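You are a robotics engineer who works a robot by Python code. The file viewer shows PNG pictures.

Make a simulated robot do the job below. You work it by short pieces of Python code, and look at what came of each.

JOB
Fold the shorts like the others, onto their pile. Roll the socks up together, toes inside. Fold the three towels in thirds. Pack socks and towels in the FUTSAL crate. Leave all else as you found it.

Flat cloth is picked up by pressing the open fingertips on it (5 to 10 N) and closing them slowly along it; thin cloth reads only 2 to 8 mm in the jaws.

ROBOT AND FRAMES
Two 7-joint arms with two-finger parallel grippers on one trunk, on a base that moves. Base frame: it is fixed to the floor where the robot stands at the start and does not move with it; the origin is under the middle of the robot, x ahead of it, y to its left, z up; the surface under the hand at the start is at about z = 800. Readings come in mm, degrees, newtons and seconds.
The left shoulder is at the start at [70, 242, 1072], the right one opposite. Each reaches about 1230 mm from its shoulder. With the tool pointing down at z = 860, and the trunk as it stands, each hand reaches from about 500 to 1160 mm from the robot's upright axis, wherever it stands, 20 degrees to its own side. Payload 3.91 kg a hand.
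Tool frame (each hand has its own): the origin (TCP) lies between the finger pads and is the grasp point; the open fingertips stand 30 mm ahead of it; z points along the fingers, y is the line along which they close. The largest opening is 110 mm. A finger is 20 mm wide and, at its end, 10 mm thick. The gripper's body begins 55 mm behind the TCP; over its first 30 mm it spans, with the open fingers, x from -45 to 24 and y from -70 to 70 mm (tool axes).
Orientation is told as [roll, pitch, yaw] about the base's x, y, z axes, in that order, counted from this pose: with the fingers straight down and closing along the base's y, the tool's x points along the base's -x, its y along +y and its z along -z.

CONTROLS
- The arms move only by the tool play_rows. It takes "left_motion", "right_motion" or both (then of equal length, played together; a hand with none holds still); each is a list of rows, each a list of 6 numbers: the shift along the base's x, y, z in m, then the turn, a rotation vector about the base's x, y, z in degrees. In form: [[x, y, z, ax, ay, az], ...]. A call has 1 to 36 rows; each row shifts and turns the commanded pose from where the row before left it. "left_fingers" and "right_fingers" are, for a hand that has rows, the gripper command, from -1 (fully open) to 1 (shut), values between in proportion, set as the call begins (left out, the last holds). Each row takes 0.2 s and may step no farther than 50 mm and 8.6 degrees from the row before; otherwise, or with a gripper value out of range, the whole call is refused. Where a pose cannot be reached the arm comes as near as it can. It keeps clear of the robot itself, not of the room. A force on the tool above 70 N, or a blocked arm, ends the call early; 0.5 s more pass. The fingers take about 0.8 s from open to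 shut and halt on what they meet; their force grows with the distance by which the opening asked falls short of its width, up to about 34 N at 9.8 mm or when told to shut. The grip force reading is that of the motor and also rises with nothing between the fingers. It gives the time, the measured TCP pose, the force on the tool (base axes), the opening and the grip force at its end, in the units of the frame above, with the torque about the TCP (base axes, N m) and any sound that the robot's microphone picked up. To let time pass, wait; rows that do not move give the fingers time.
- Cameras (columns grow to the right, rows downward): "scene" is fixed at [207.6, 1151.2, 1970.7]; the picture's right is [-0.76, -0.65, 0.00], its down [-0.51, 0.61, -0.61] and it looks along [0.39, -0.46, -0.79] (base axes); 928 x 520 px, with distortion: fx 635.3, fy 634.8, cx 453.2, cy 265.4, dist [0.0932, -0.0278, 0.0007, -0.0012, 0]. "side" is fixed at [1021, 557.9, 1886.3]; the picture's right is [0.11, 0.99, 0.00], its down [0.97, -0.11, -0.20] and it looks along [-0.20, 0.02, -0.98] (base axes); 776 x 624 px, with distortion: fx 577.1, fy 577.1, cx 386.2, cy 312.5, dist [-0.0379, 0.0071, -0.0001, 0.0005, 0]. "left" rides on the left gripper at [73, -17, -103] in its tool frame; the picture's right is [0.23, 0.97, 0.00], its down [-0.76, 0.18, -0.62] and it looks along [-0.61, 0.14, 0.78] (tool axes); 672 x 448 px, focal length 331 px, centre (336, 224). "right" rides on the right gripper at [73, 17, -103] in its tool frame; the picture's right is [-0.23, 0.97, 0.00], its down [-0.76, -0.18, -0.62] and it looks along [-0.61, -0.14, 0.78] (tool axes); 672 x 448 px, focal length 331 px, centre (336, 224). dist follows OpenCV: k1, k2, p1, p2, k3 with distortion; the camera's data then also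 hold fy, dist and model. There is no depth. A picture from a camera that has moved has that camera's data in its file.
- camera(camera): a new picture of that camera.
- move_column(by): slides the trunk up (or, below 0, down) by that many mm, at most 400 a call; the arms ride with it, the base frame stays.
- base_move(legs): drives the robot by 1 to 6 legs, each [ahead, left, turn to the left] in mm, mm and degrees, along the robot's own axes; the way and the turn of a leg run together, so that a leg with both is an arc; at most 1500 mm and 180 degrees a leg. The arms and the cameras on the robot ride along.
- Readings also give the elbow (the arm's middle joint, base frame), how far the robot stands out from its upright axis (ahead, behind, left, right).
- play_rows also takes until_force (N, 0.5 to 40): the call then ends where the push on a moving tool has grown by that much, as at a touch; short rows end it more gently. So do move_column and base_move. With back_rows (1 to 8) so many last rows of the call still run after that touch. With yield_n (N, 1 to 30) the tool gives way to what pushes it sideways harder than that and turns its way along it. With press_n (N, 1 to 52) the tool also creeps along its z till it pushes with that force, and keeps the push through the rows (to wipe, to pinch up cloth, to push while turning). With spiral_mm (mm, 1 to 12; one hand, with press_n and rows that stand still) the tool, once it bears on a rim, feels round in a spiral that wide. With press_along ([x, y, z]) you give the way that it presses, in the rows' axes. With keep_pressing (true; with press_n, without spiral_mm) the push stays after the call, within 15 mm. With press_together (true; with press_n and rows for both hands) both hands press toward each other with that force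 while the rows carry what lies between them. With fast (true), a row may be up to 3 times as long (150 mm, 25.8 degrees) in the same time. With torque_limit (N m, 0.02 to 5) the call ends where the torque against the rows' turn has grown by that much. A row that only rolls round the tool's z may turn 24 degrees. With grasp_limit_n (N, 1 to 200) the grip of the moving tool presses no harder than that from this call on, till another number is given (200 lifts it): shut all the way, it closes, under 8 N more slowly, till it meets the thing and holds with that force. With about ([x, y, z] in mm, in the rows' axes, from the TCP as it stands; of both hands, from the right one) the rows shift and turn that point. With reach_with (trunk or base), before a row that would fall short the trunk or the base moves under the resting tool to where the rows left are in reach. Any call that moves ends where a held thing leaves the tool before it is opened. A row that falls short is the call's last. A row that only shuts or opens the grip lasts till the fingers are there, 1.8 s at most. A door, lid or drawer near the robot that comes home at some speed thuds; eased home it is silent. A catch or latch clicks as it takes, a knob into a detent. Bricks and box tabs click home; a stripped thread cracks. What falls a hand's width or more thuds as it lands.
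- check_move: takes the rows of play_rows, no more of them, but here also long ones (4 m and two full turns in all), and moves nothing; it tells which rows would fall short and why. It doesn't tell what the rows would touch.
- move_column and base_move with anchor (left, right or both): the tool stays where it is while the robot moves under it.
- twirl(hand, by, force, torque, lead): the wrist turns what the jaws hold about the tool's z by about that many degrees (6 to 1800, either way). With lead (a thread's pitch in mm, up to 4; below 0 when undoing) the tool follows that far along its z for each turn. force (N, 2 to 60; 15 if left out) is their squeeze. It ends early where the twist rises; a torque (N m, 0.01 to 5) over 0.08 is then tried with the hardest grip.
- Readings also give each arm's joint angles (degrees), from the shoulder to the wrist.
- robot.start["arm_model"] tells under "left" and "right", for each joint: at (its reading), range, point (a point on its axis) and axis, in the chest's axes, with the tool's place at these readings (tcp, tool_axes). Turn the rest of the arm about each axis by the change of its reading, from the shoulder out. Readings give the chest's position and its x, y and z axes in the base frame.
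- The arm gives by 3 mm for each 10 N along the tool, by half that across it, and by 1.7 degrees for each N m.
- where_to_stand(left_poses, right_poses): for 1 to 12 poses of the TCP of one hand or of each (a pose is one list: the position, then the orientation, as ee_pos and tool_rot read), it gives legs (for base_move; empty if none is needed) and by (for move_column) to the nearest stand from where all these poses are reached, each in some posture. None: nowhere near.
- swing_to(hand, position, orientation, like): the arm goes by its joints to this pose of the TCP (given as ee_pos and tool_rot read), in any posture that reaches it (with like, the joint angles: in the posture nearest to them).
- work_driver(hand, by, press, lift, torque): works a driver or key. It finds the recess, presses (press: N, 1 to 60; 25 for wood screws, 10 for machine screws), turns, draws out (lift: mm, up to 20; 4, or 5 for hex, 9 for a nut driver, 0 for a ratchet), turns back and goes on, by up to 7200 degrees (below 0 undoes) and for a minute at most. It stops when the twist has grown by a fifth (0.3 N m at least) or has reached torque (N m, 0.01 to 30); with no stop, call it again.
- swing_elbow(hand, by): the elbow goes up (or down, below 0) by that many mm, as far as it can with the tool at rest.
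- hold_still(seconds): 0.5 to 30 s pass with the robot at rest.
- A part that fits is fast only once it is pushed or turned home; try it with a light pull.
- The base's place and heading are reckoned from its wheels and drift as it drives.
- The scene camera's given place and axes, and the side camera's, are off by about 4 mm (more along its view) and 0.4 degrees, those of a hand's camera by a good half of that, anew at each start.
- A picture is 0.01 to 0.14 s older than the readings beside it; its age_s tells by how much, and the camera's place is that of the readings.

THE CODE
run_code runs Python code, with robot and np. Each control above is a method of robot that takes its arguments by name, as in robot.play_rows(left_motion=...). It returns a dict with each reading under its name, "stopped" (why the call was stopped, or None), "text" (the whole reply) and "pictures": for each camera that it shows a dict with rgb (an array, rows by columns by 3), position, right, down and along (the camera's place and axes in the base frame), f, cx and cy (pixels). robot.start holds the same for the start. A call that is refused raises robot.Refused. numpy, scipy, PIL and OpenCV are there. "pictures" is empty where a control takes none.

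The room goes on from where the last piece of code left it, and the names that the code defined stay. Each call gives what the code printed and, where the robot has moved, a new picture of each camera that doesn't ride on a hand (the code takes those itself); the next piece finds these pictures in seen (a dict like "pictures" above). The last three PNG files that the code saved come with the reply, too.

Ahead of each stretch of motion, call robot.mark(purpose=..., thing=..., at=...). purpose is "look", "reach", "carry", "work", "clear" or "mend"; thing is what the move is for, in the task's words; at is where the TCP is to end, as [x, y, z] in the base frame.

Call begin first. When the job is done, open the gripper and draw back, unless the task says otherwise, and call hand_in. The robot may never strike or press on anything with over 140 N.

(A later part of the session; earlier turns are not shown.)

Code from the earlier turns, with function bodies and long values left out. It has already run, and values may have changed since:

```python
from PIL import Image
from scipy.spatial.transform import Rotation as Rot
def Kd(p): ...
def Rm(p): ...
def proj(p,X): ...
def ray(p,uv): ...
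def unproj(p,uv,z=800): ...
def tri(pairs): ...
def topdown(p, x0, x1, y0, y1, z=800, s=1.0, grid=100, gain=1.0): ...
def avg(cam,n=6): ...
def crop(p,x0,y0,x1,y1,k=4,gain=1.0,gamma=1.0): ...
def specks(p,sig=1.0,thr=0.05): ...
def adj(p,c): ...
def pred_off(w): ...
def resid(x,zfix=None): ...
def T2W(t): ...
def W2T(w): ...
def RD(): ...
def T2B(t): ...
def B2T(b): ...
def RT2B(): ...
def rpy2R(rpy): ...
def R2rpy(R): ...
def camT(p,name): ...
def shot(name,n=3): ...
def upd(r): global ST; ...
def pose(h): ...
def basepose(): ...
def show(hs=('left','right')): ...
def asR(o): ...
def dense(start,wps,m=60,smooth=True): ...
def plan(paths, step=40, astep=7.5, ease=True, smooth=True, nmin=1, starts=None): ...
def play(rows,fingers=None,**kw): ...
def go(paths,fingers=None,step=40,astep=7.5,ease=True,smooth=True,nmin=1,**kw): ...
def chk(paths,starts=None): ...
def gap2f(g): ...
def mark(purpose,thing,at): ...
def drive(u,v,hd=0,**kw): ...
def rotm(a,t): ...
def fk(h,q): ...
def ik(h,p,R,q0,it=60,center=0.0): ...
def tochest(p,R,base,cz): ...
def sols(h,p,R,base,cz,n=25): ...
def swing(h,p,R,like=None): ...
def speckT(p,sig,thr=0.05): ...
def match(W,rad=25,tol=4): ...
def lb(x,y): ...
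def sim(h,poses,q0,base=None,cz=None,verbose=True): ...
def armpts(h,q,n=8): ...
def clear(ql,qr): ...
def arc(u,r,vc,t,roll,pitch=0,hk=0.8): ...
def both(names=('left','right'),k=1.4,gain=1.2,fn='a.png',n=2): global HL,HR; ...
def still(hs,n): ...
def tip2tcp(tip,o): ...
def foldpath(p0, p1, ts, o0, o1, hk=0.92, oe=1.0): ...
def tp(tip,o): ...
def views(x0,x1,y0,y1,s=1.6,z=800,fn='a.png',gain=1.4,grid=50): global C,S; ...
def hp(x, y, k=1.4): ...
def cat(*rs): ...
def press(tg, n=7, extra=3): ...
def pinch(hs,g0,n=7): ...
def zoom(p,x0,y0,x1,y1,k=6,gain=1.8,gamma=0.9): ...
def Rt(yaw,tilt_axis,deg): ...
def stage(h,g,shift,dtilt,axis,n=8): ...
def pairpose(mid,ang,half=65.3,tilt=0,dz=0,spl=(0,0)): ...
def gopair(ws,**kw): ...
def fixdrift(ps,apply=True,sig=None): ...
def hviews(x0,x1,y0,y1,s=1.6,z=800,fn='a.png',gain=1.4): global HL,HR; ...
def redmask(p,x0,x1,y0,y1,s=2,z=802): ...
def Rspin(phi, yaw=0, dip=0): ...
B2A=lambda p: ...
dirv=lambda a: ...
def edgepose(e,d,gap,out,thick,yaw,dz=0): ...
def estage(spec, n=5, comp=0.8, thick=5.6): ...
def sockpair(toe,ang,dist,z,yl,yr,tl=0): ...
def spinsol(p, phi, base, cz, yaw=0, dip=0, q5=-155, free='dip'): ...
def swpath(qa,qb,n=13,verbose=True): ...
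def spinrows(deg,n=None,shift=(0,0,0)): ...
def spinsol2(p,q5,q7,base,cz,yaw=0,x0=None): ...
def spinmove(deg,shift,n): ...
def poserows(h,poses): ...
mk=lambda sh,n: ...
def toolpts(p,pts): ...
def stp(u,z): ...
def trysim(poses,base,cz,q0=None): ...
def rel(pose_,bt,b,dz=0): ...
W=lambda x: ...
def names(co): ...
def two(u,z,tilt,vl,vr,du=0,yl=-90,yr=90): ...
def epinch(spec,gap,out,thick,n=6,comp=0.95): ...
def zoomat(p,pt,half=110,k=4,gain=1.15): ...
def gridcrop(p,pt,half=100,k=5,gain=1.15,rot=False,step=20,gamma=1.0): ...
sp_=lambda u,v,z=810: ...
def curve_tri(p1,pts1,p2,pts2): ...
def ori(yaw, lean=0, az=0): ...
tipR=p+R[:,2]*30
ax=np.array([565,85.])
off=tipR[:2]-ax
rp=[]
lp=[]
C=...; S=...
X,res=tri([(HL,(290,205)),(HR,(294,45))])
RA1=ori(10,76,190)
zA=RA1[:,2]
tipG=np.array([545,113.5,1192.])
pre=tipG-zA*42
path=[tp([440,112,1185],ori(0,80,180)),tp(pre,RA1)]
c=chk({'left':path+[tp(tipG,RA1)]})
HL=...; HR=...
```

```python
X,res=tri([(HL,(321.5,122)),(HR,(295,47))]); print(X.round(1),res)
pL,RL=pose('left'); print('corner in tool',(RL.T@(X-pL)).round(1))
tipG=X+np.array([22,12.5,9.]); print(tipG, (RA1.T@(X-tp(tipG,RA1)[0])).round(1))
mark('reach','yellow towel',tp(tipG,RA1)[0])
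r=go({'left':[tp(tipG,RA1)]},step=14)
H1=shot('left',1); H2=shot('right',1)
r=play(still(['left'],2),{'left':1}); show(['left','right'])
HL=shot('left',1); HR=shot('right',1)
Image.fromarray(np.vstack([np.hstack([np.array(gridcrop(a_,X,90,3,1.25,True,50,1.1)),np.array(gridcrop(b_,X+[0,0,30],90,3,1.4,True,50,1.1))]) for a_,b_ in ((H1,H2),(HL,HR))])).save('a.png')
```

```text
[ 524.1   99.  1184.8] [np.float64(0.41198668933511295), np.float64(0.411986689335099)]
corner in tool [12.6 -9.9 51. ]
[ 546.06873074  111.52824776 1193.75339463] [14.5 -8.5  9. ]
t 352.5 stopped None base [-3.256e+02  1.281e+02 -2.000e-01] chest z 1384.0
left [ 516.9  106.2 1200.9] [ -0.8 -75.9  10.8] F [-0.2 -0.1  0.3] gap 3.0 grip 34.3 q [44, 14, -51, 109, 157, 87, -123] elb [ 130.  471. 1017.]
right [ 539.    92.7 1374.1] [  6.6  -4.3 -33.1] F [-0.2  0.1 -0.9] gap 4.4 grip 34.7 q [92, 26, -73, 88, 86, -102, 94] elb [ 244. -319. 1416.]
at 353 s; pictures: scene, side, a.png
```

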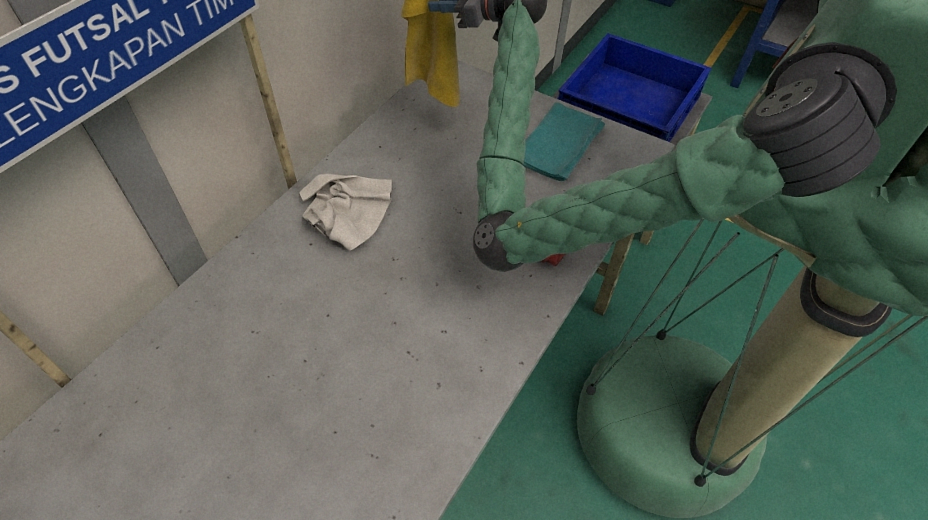

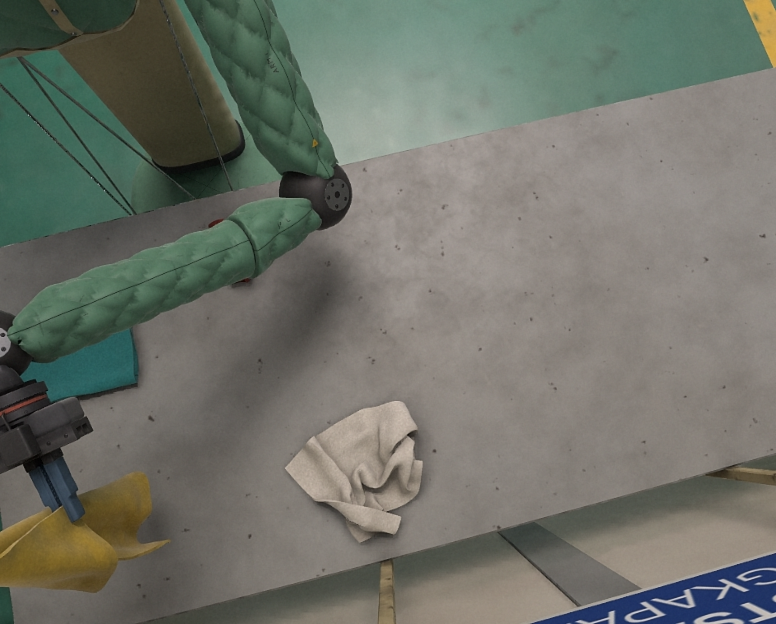

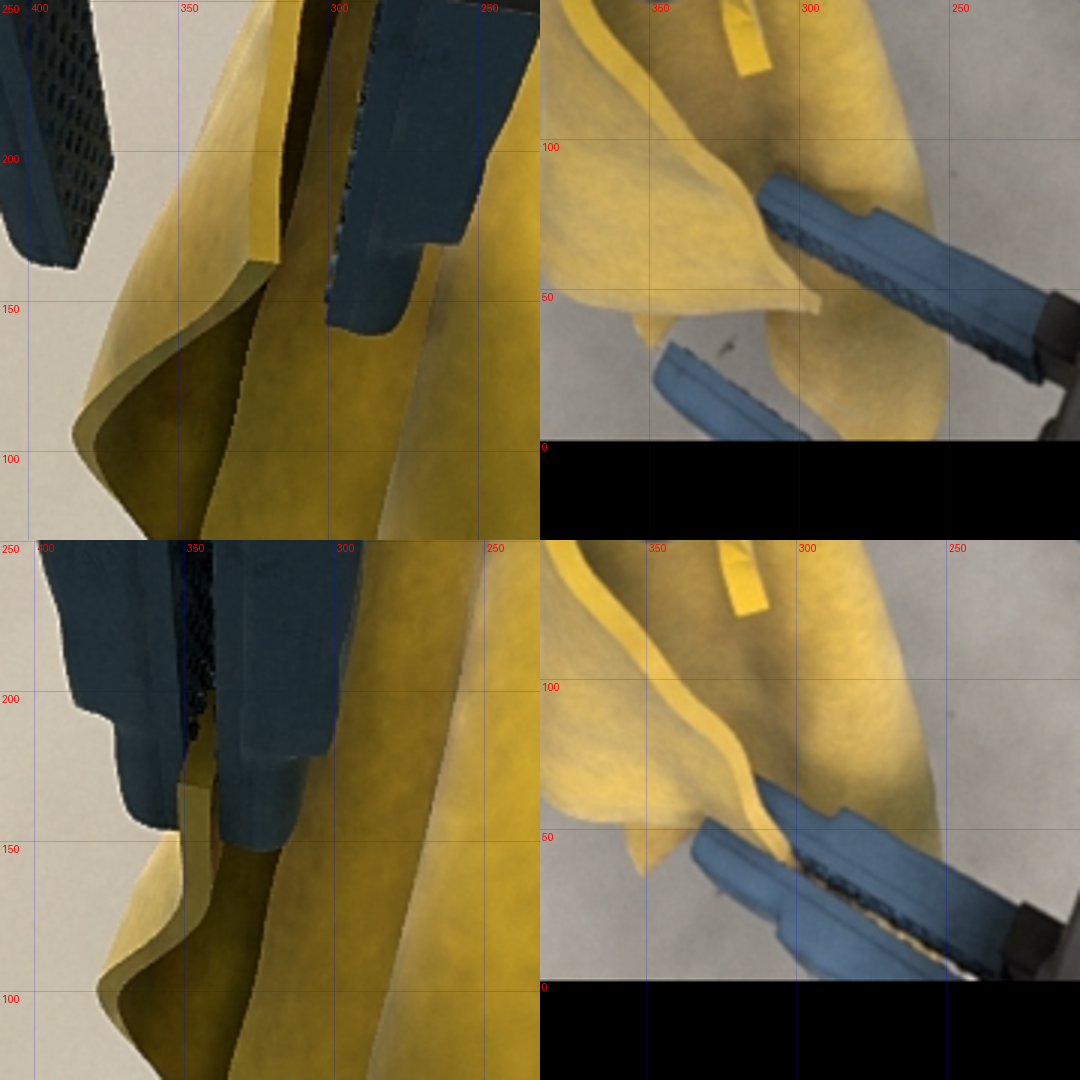

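```python
p,R=pose('left'); tL0=p+R[:,2]*30; p,R=pose('right'); tR0=p+R[:,2]*30; print(tL0,tR0)
def spreadpath(seq,midf=(600,-50,1290),D=166):
    lp=[];rp=[]; m0=(tL0+tR0)/2; n=len(seq)
    for i,(az,lean,ang,f) in enumerate(seq):
        t=(i+1)/n; mid=m0+(np.array(midf)-m0)*f; L=152+(D-152)*t
        d=np.array([0,np.sin(np.radians(ang)),-np.cos(np.radians(ang))])*L/2
        lp.append(tp(mid+d,ori(az,lean,az+180))); rp.append(tp(mid-d,ori(-33+123*min(1,t*1.15),8+4*t,205+10*t)))
    return lp,rp
cands={
 'a':[(-20,85,15,.1),(-50,95,30,.25),(-75,95,45,.45),(-85,75,62,.65),(-90,45,78,.85),(-90,15,90,1)],
 'b':[(-20,90,15,.1),(-50,105,30,.25),(-75,105,45,.45),(-88,80,62,.65),(-90,45,78,.85),(-90,15,90,1)],
 'c':[(-20,80,15,.1),(-50,85,30,.25),(-75,85,45,.45),(-88,70,62,.65),(-90,45,78,.85),(-90,15,90,1)],
 'd':[(-20,95,15,.1),(-50,115,30,.25),(-80,112,45,.45),(-92,85,62,.65),(-90,45,78,.85),(-90,15,90,1)]}
for k,seq in cands.items():
    lp,rp=spreadpath(seq); rows=plan({'left':lp,'right':rp},step=40,astep=7.5); n=len(rows['left'])
    print(k,n,robot.check_move(**{h+'_motion':v[:36].round(6).tolist() for h,v in rows.items()})['text'][:500])
```

```text
[ 545.57625598  111.21670826 1193.59226204] [ 542.77582344   94.41361651 1344.38270338]
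a 24 left hand would fall short: row 4, 5, 6, 7, 8, 9, 10, 11, 12, 13, 14, 15, 16, 17, 22 (row 4: joint 5 at its end (1 is at the shoulder); short by 3.0 mm and 7.0 degrees; the last pose is in reach with the trunk moved by -250.0 mm; with reach_with the robot looks for a place from which the rows are in reach)
b 26 every row is in reach
c 23 left hand would fall short: row 4, 5, 6, 7, 8, 9, 10, 11, 12, 13, 14, 15, 21, 23 (row 4: joint 5 at its end (1 is at the shoulder); short by 3.0 mm and 7.0 degrees; the last pose is in reach with the trunk moved by -250.0 mm; with reach_with the robot looks for a place from which the rows are in reach)
d 28 every row is in reach
at 353 s; pictures: scene, side
```

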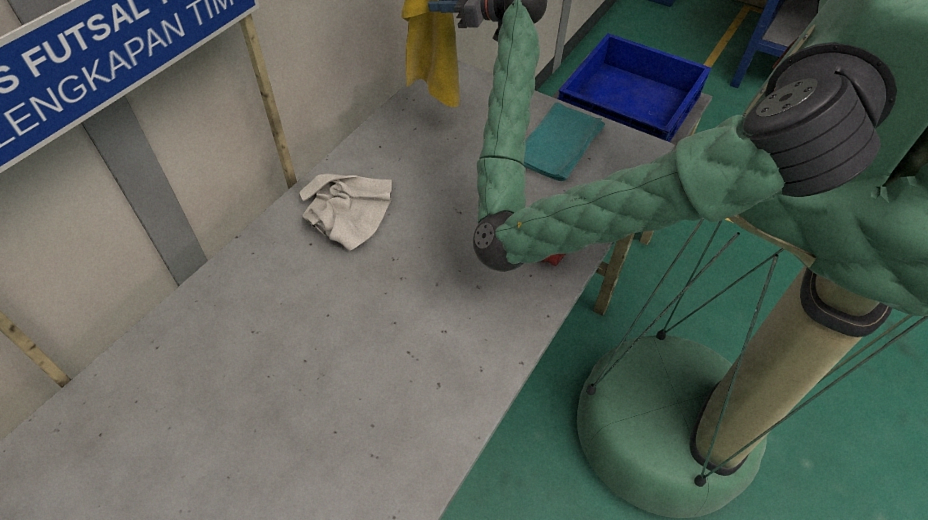

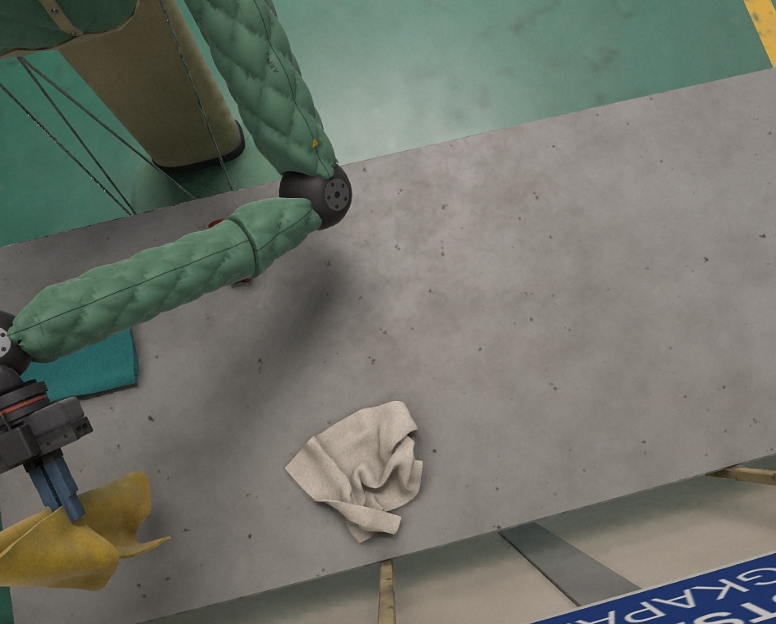

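```python
lp,rp=spreadpath(cands['b']); rows=plan({'left':lp,'right':rp},step=40,astep=7.5)
mark('work','yellow towel',(lp[-1][0]+rp[-1][0])/2)
r=play({h:v[:14] for h,v in rows.items()}); show(['left','right'])
c=robot.check_move(**{h+'_motion':v[14:].round(6).tolist() for h,v in rows.items()})['text']; print(c)
if c.startswith('every'):
    r=play({h:v[14:] for h,v in rows.items()}); show(['left','right'])
HL=shot('left',1); HR=shot('right',1)
Image.fromarray(np.hstack([np.clip(HL['rgb'][::-1,::-1]*1.3,0,255).astype(np.uint8),np.clip(HR['rgb'][::-1,::-1]*1.3,0,255).astype(np.uint8)])).resize((1882,627)).save('a.png')
```

```text
t 357.0 stopped None base [-3.255e+02  1.281e+02 -2.000e-01] chest z 1384.7
left [ 567.9  115.6 1223.1] [175.5 -82.  105.8] F [ 0.2 -0.7  0. ] gap 3.0 grip 34.1 q [51, 29, -50, 88, 138, -36, -77] elb [ 139.  609. 1100.]
right [ 569.1  -37.2 1360.9] [-2.9 -9.7 45.1] F [-0.2  0.1 -0.8] gap 4.4 grip 34.5 q [91, 36, -73, 88, 86, -98, 6] elb [ 200. -404. 1405.]
every row is in reach
t 360.8 stopped None base [-3.255e+02  1.281e+02 -2.000e-01] chest z 1383.7
left [ 599.3   40.3 1319.7] [  0.  -15.1 -90.1] F [ 0.2  0.3 -0.1] gap 3.0 grip 34.5 q [101, 16, -93, 70, 108, -80, -36] elb [ 266.  480. 1480.]
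right [ 594.9 -135.2 1320. ] [-10.3  -6.7  90.7] F [-0.2  0.2 -1.1] gap 4.4 grip 34.1 q [89, 43, -73, 86, 85, -93, -48] elb [ 165. -454. 1385.]
at 361 s; pictures: scene, side, a.png
```

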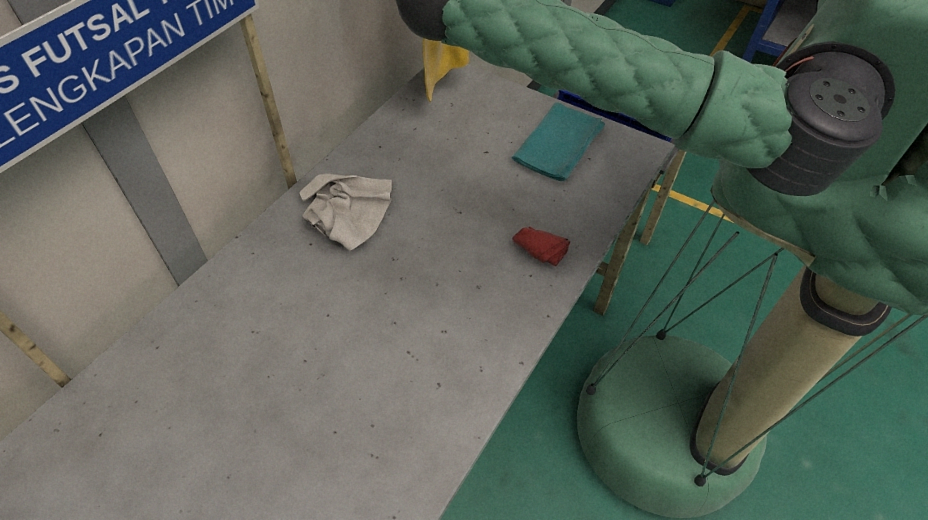

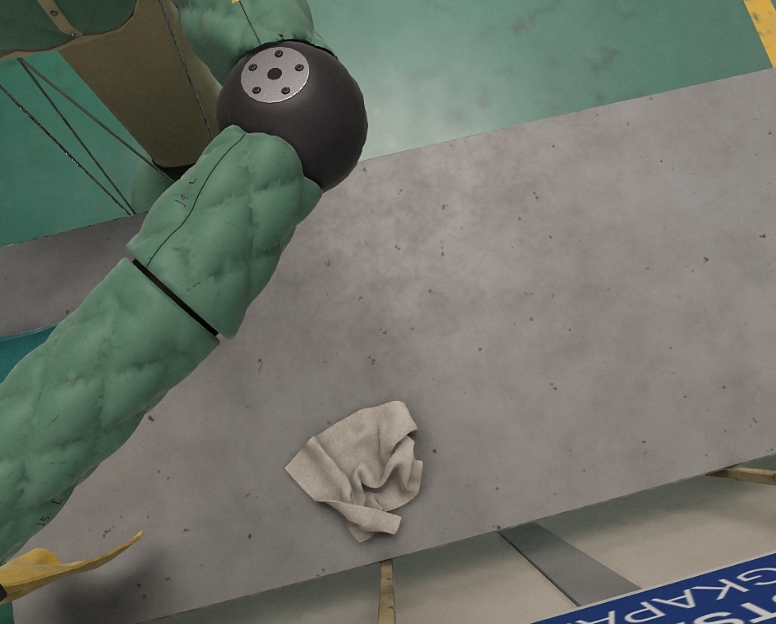

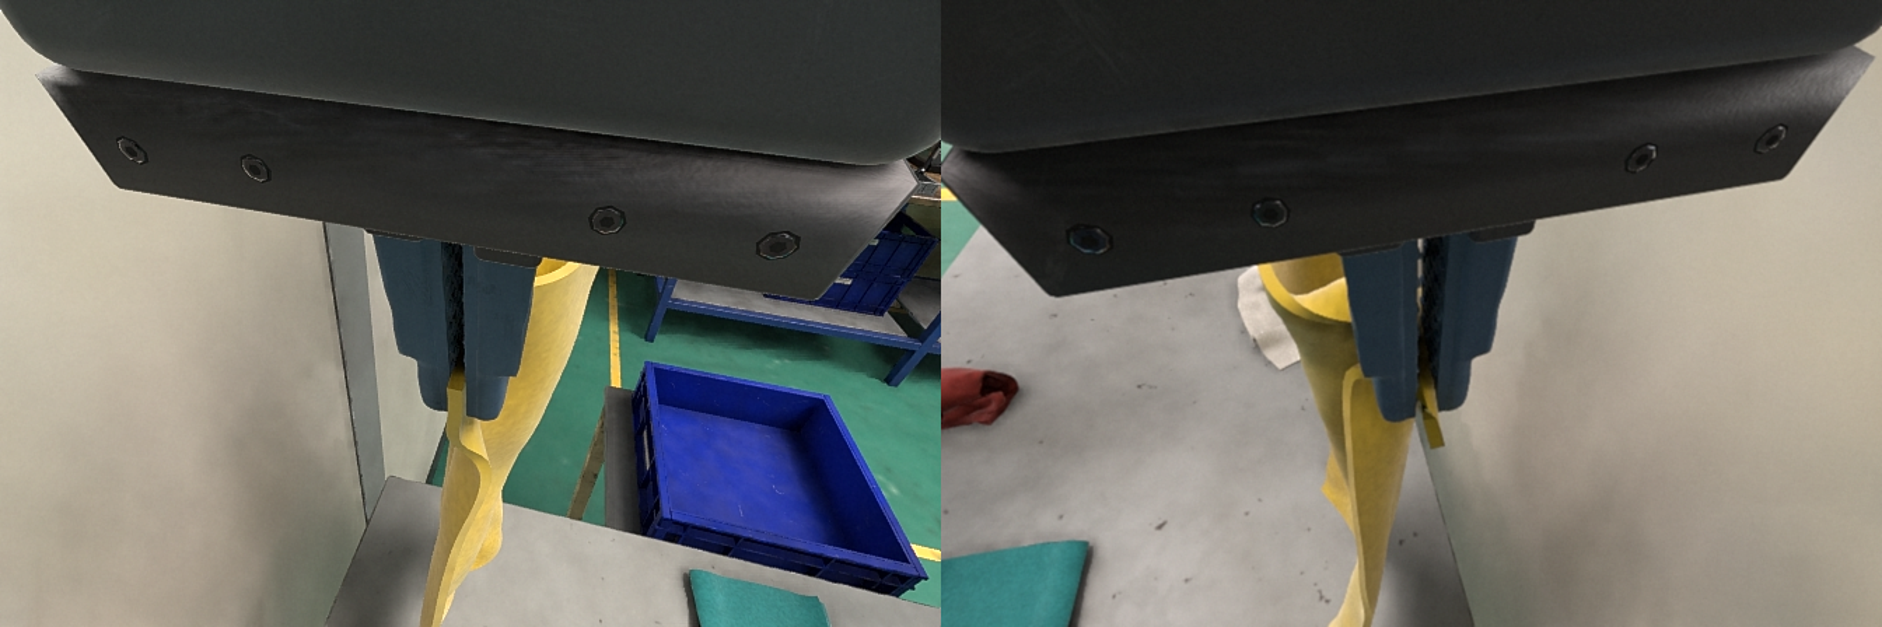

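```python
def hold2(u,z,tilt,vl,vr,ll=12,lr=5,du=0):
    Ty=Rot.from_euler('y',tilt,degrees=True).as_matrix()
    return tp([u+du,vl,z],Ty@ori(-90,ll,90)),tp([u-du,vr,z],Ty@ori(90,lr,270))
w=hold2(645,1270,-14,38,-156)
mark('work','yellow towel',(w[0][0]+w[1][0])/2)
r=gopair([w],step=12); r=upd(robot.hold_still(seconds=1.0)); show(['left','right'])
HL=shot('left',1); HR=shot('right',1); S=shot('side',1); C=shot('scene',1)
Image.fromarray(np.hstack([np.clip(HL['rgb'][::-1,::-1]*1.3,0,255).astype(np.uint8),np.clip(HR['rgb'][::-1,::-1]*1.3,0,255).astype(np.uint8)])).resize((1882,627)).save('a.png')
Image.fromarray(np.hstack([np.array(gridcrop(C,[645,-60,880],60,7,1.6,False,10,1.2)),np.array(gridcrop(S,[645,0,880],105,4,1.6,False,20,1.2))])).save('c.png')
```

```text
t 364.5 stopped None base [-3.256e+02  1.281e+02 -2.000e-01] chest z 1382.8
left [ 638.4   45.8 1298.5] [ 13.9 -11.6 -93.1] F [0.1 0.3 0.2] gap 3.0 grip 34.3 q [102, 16, -97, 72, 97, -72, -35] elb [ 264.  481. 1487.]
right [ 638.7 -158.  1299.2] [-13.6  -5.1  91. ] F [-0.3  0.2 -0.5] gap 4.4 grip 34.2 q [88, 41, -75, 80, 81, -89, -53] elb [ 172. -445. 1380.]
at 365 s; pictures: scene, side, a.png, c.png
```

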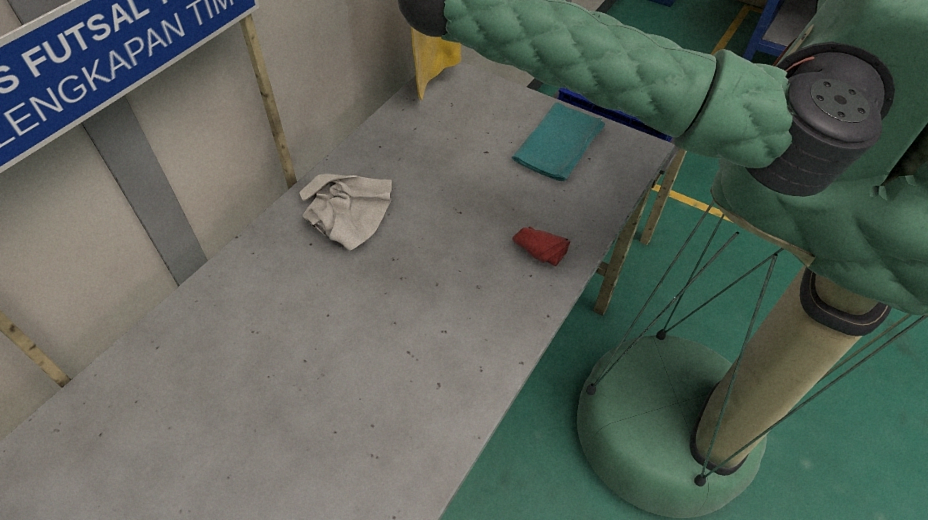

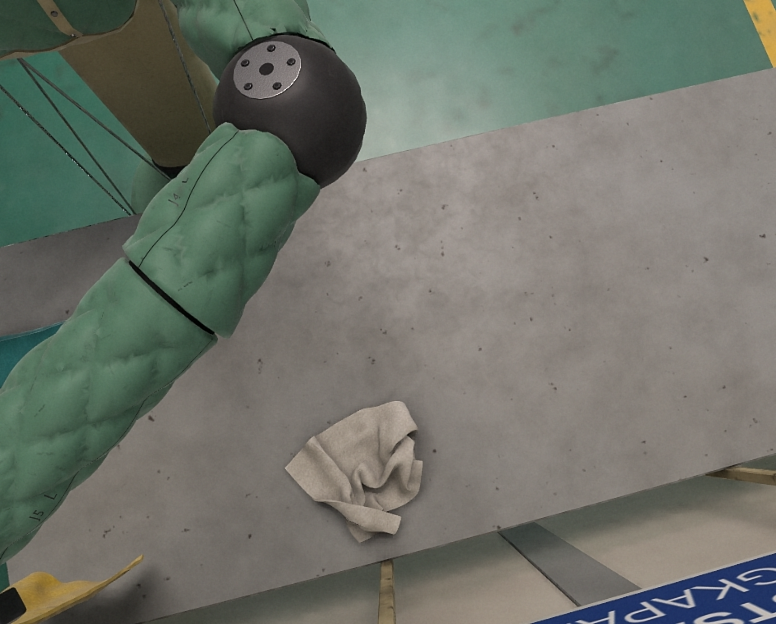

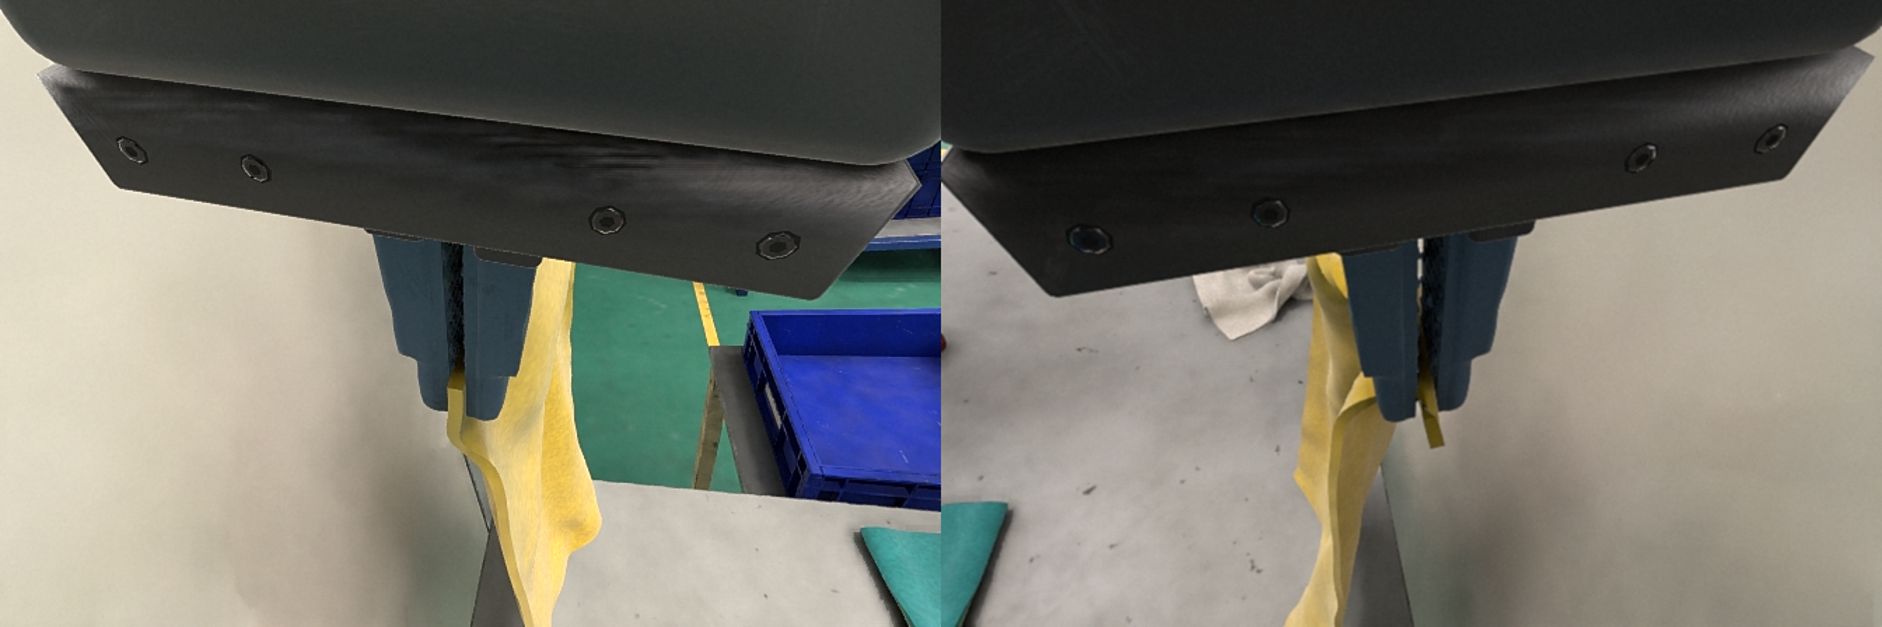

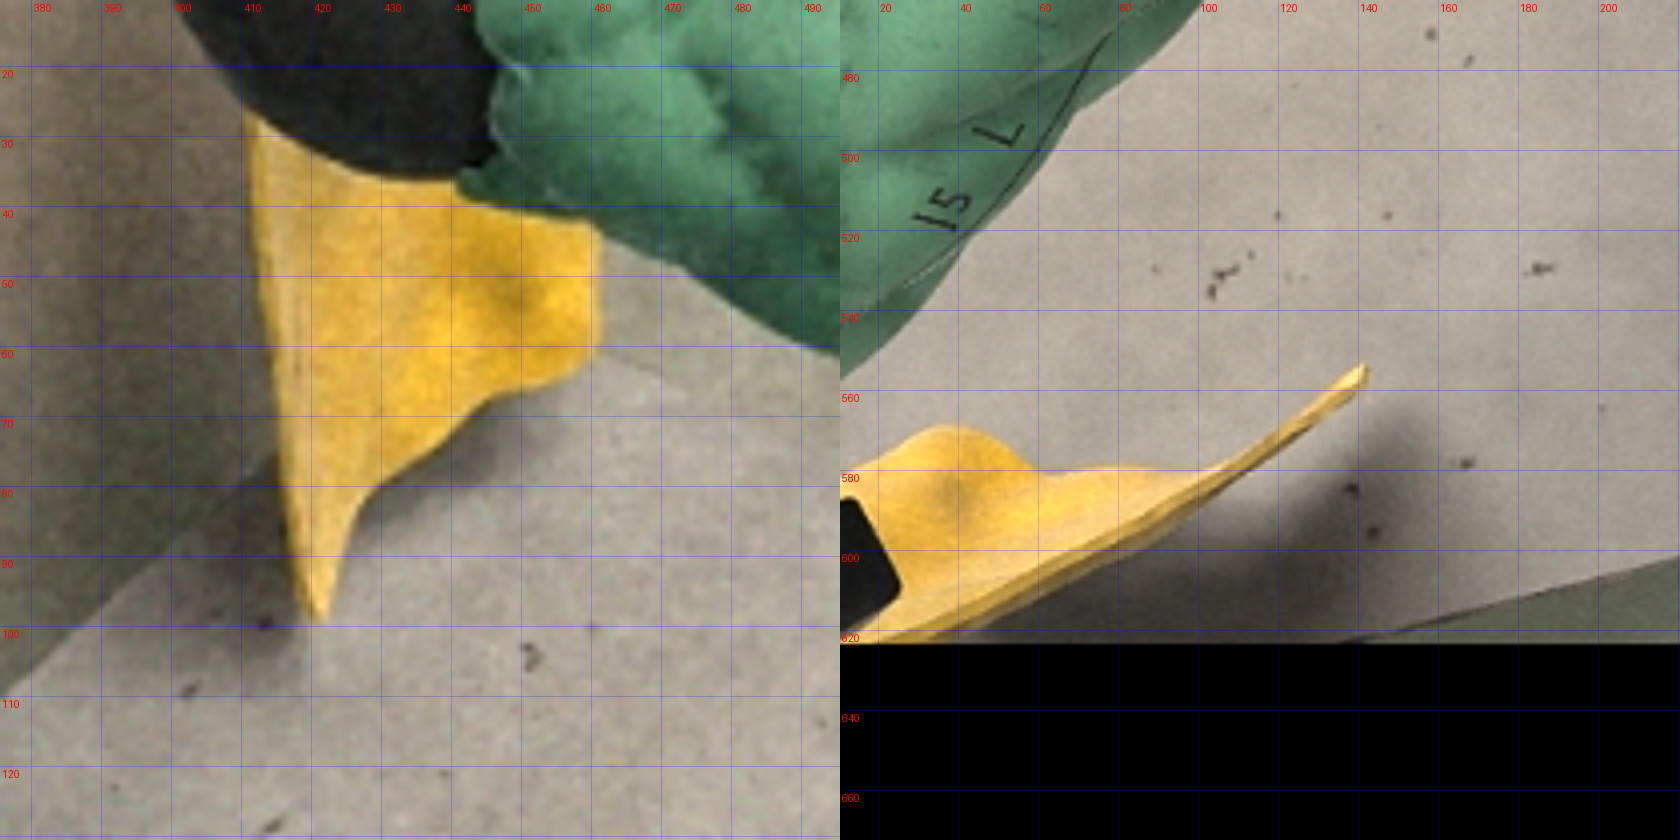

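```python
print(tri([(C,(421,99.5)),(S,(142,554))]))
print(tri([(C,(421,99.5)),(S,(142,554)),(HR,(672-(1295-941)/1.4,448-479/1.4))]))
curve_tri(C,[(461,61),(455,65),(445,68),(436,75),(427,82)],S,[(110,579),(85,579),(60,581),(48,573),(36,569),(20,576),(5,582)])
curve_tri(C,[(461,61),(461,50),(461,43)],HL,[(245,66),(243,77),(246,100),(256,125),(263,150),(263,200)])
for h in ('left','right'):
    p,R=pose(h); print(h,(p+R[:,2]*30).round(1))
Image.fromarray(np.hstack([np.array(gridcrop(HL,[645,-60,1130],130,3,1.3,True,20,1.1)),np.array(gridcrop(HR,[645,-60,1130],130,3,1.4,True,20,1.1))])).save('a.png')
```

```text
(array([635.32215258,  31.69034147, 848.5428771 ]), [np.float64(0.711681907812698), np.float64(0.7116819078125165)])
(array([636.20515564,  29.70627643, 845.88442576]), [np.float64(1.2421623939350688), np.float64(1.072928244995937), np.float64(0.5852713656108696)])
   (461, 61) [ 615.4 -140.2  876.7] [0. 0.]
   (455, 65) [ 624.6 -123.2  870.1] [0. 0.]
   (445, 68) [ 644.5 -102.2  865. ] [0.2 0.2]
   (436, 75) [650.7 -64.8 861.9] [0.2 0.2]
   (427, 82) [659.9 -33.2 854.6] [0.1 0.1]
   (461, 61) [ 613.1 -136.5  879.7] [0. 0.]
   (461, 50) [ 615.  -138.3  913. ] [0.1 0.1]
   (461, 43) [ 616.2 -139.4  933.6] [0. 0.]
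left [ 645.3   39.5 1270. ]
right [ 645.7 -155.3 1270.2]
at 365 s; pictures: a.png
```

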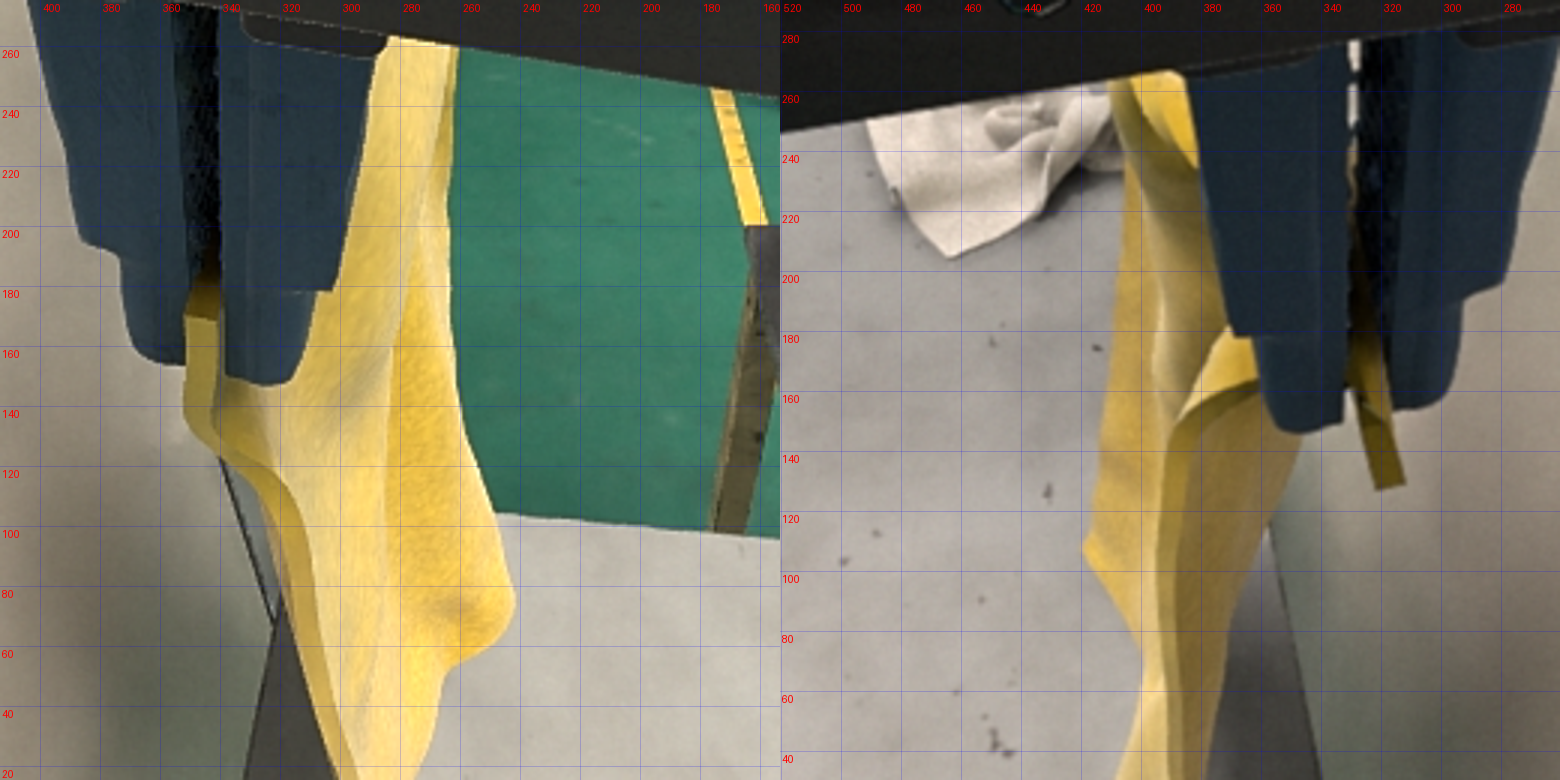

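```python
def hy(u,z,tilt,dz=-28,du=0,ll=8,lr=3,vl=45,vr=-170):
    Ty=Rot.from_euler('y',tilt,degrees=True).as_matrix()
    return tp([u,vl,z],Ty@ori(-90,ll,90)),tp([u+du,vr,z+dz],Ty@ori(90,lr,270))
out=[hy(690,1272,-20,-16,vr=-164),hy(732,1262,-25)]
lay=[hy(722,1232,-25),hy(695,1208,-25),hy(640,1180,-23),hy(555,1130,-20),hy(470,1047,-16,ll=5),hy(410,987,-12,ll=3,lr=0),hy(360,935,-6,ll=0,lr=0)]
c=chk({'left':[w[0] for w in out+lay],'right':[w[1] for w in out+lay]})
if c['text'].startswith('every'):
    mark('work','yellow towel',(lay[-1][0][0]+lay[-1][1][0])/2)
    r=gopair(out,step=14); show(['left','right'])
    r=gopair(lay,step=24); show(['left','right'])
    both(fn='a.png',gain=1.3)
    S=shot('side',2); C=shot('scene',2)
    Image.fromarray(np.hstack([np.array(topdown(p,300,760,-250,130,s=2,z=803,gain=1.5,grid=25)) for p in (S,C)])).save('b.png')
```

```text
every row is in reach
t 367.4 stopped None base [-3.256e+02  1.281e+02 -2.000e-01] chest z 1383.9
left [ 720.4   48.2 1288.1] [ 25.3  -7.4 -93.1] F [-0.3 -2.4 -0.3] gap 3.0 grip 34.6 q [102, 11, -101, 62, 89, -65, -38] elb [ 272.  437. 1485.]
right [ 718.9 -170.2 1260.3] [-25.4  -2.5  91.7] F [-0.9  2.8  0.2] gap 4.4 grip 34.5 q [86, 38, -76, 73, 72, -77, -57] elb [ 190. -420. 1363.]
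t 372.2 stopped None base [-3.255e+02  1.281e+02 -2.000e-01] chest z 1384.5
left [355.7  46.  965.7] [  6.6  -0.1 -90.3] F [ 0.2 -1.7  0.1] gap 3.0 grip 34.0 q [90, 18, -115, 104, 76, -65, 1] elb [ 270.  502. 1371.]
right [ 356.1 -170.2  937.8] [-6.2 -0.1 89.7] F [-0.1  1.9  0.1] gap 4.4 grip 33.5 q [65, 58, -88, 113, 64, -74, -32] elb [  29. -554. 1252.]
at 372 s; pictures: scene, side, a.png, b.png
```

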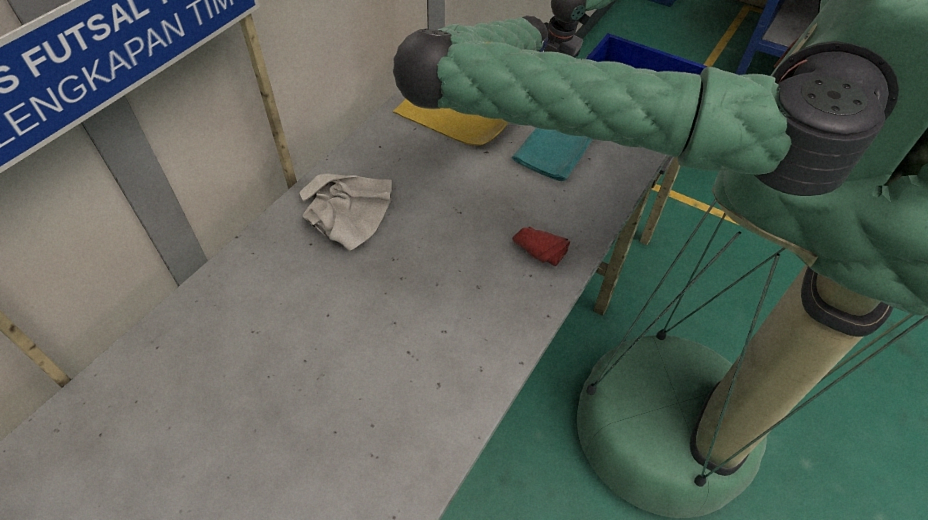

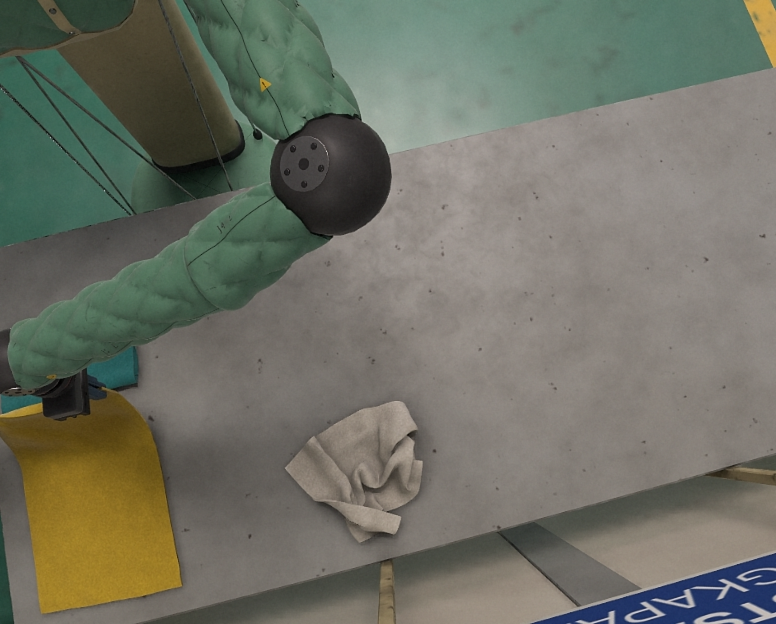

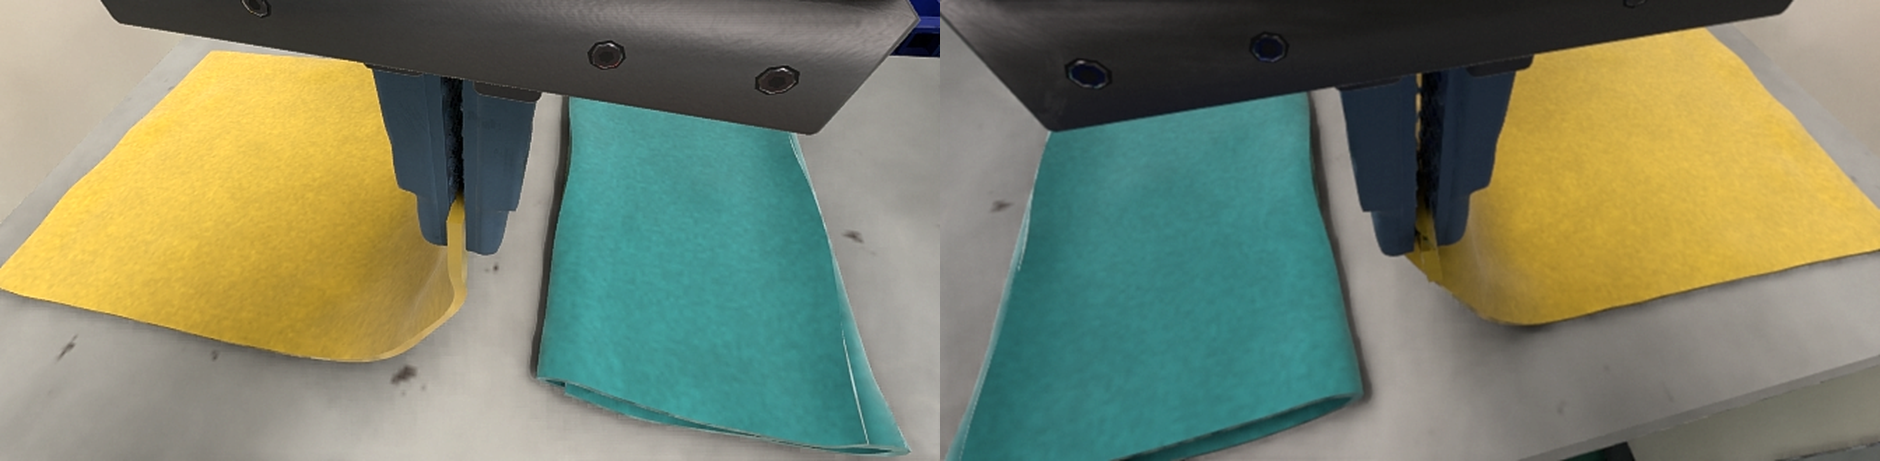

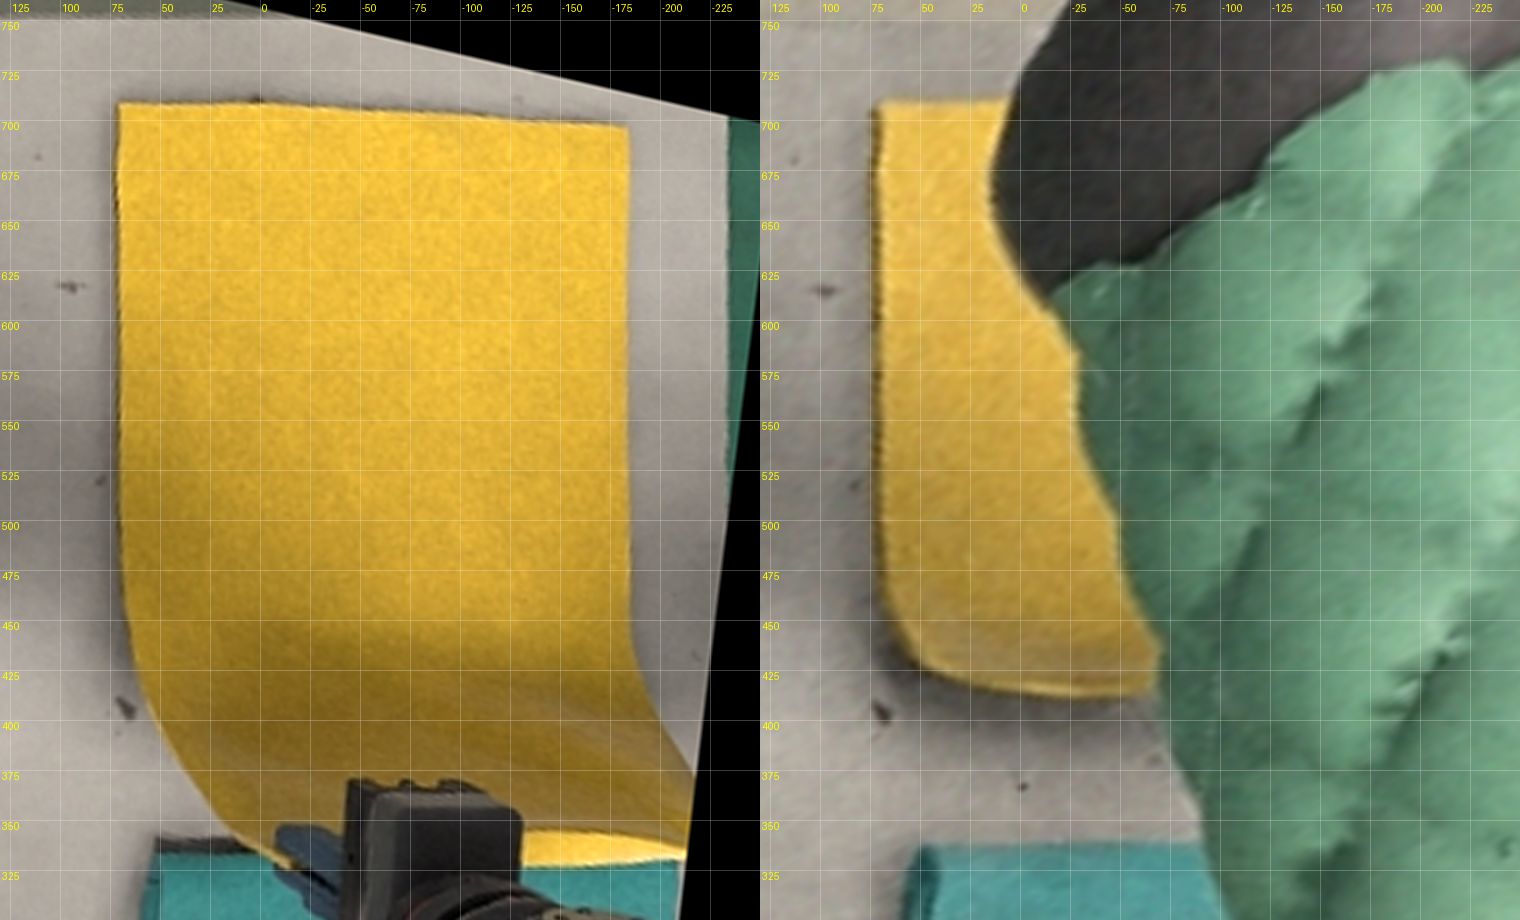

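```python
def hy2(u,z,tilt,du,dz,vl,vr):
    Ty=Rot.from_euler('y',tilt,degrees=True).as_matrix()
    return tp([u,vl,z],Ty@ori(-90)),tp([u+du,vr,z+dz],Ty@ori(90))
ws=[hy2(385,920,5,0,-27,48,-166),hy2(420,897,18,-6,-22,50,-164),hy2(465,860,31,-15,-12,52,-162),hy2(511,818,42,-23,1,53,-161)]
c=chk({'left':[w[0] for w in ws],'right':[w[1] for w in ws]})
if c['text'].startswith('every'):
    mark('work','yellow towel',(ws[-1][0][0]+ws[-1][1][0])/2)
    r=gopair(ws,step=26,astep=6); show(['left','right'])
    both(fn='a.png',gain=1.3)
    S=shot('side',2); C=shot('scene',2)
    Image.fromarray(np.hstack([np.array(topdown(p,300,760,-250,130,s=2,z=805,gain=1.5,grid=25)) for p in (S,C)])).save('b.png')
```

```text
left hand would fall short: row 7 (row 7: the arm is stretched; short by 4.0 mm and 1.0 degrees; the last pose is in reach with the trunk moved by -50.0 mm; with reach_with the robot looks for a place from which the rows are in reach)
at 372 s; pictures: scene, side
```

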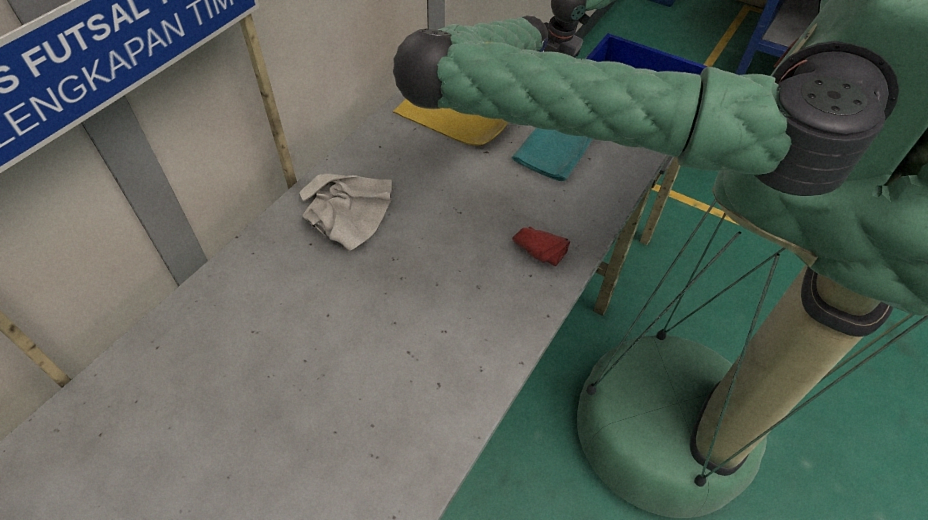

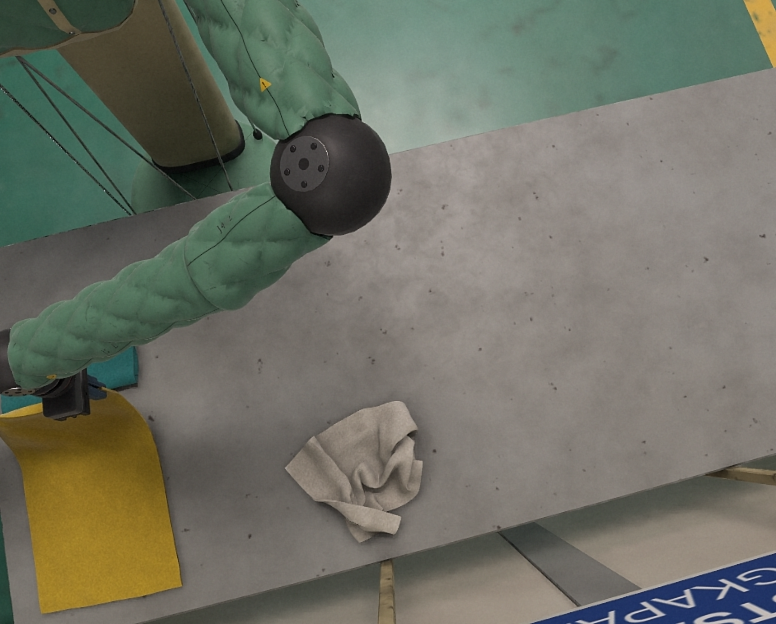

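```python
mark('work','yellow towel',(ws[-1][0][0]+ws[-1][1][0])/2)
r=upd(robot.move_column(by=-175,anchor='both')); print(r['stopped']); show(['left','right'])
c=chk({'left':[w[0] for w in ws],'right':[w[1] for w in ws]})
if c['text'].startswith('every'):
    r=gopair(ws,step=26,astep=6); show(['left','right'])
    both(fn='a.png',gain=1.3)
    S=shot('side',2); C=shot('scene',2)
    Image.fromarray(np.hstack([np.array(topdown(p,300,760,-250,130,s=2,z=805,gain=1.5,grid=25)) for p in (S,C)])).save('b.png')
```

```text
None
t 375.7 stopped None base [-3.256e+02  1.281e+02 -2.000e-01] chest z 1211.2
left [355.   46.3 965.9] [  6.6  -0.2 -90.3] F [ 0.2 -2.2 -0.4] gap 3.0 grip 34.1 q [101, 20, -108, 109, 88, -73, -2] elb [ 256.  527. 1298.]
right [ 356.3 -170.4  938.6] [-6.2 -0.1 89.7] F [-0.2  2.7 -0.1] gap 4.4 grip 33.9 q [76, 61, -82, 120, 76, -86, -32] elb [  28. -570. 1144.]
every row is in reach
t 379.0 stopped None base [-3.255e+02  1.281e+02 -2.000e-01] chest z 1211.8
left [531.6  52.9 839.7] [-42.1   0.1 -90. ] F [ 0.1 -0.9 -0.1] gap 3.0 grip 34.2 q [82, 3, -104, 48, 122, -104, -46] elb [ 279.  367. 1128.]
right [ 509.7 -161.6  839.1] [42.4  0.1 90.1] F [ 0.3  0.4 -0.8] gap 4.4 grip 33.8 q [81, 34, -100, 67, 112, -109, -57] elb [ 205. -388. 1137.]
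at 379 s; pictures: scene, side, a.png, b.png
```

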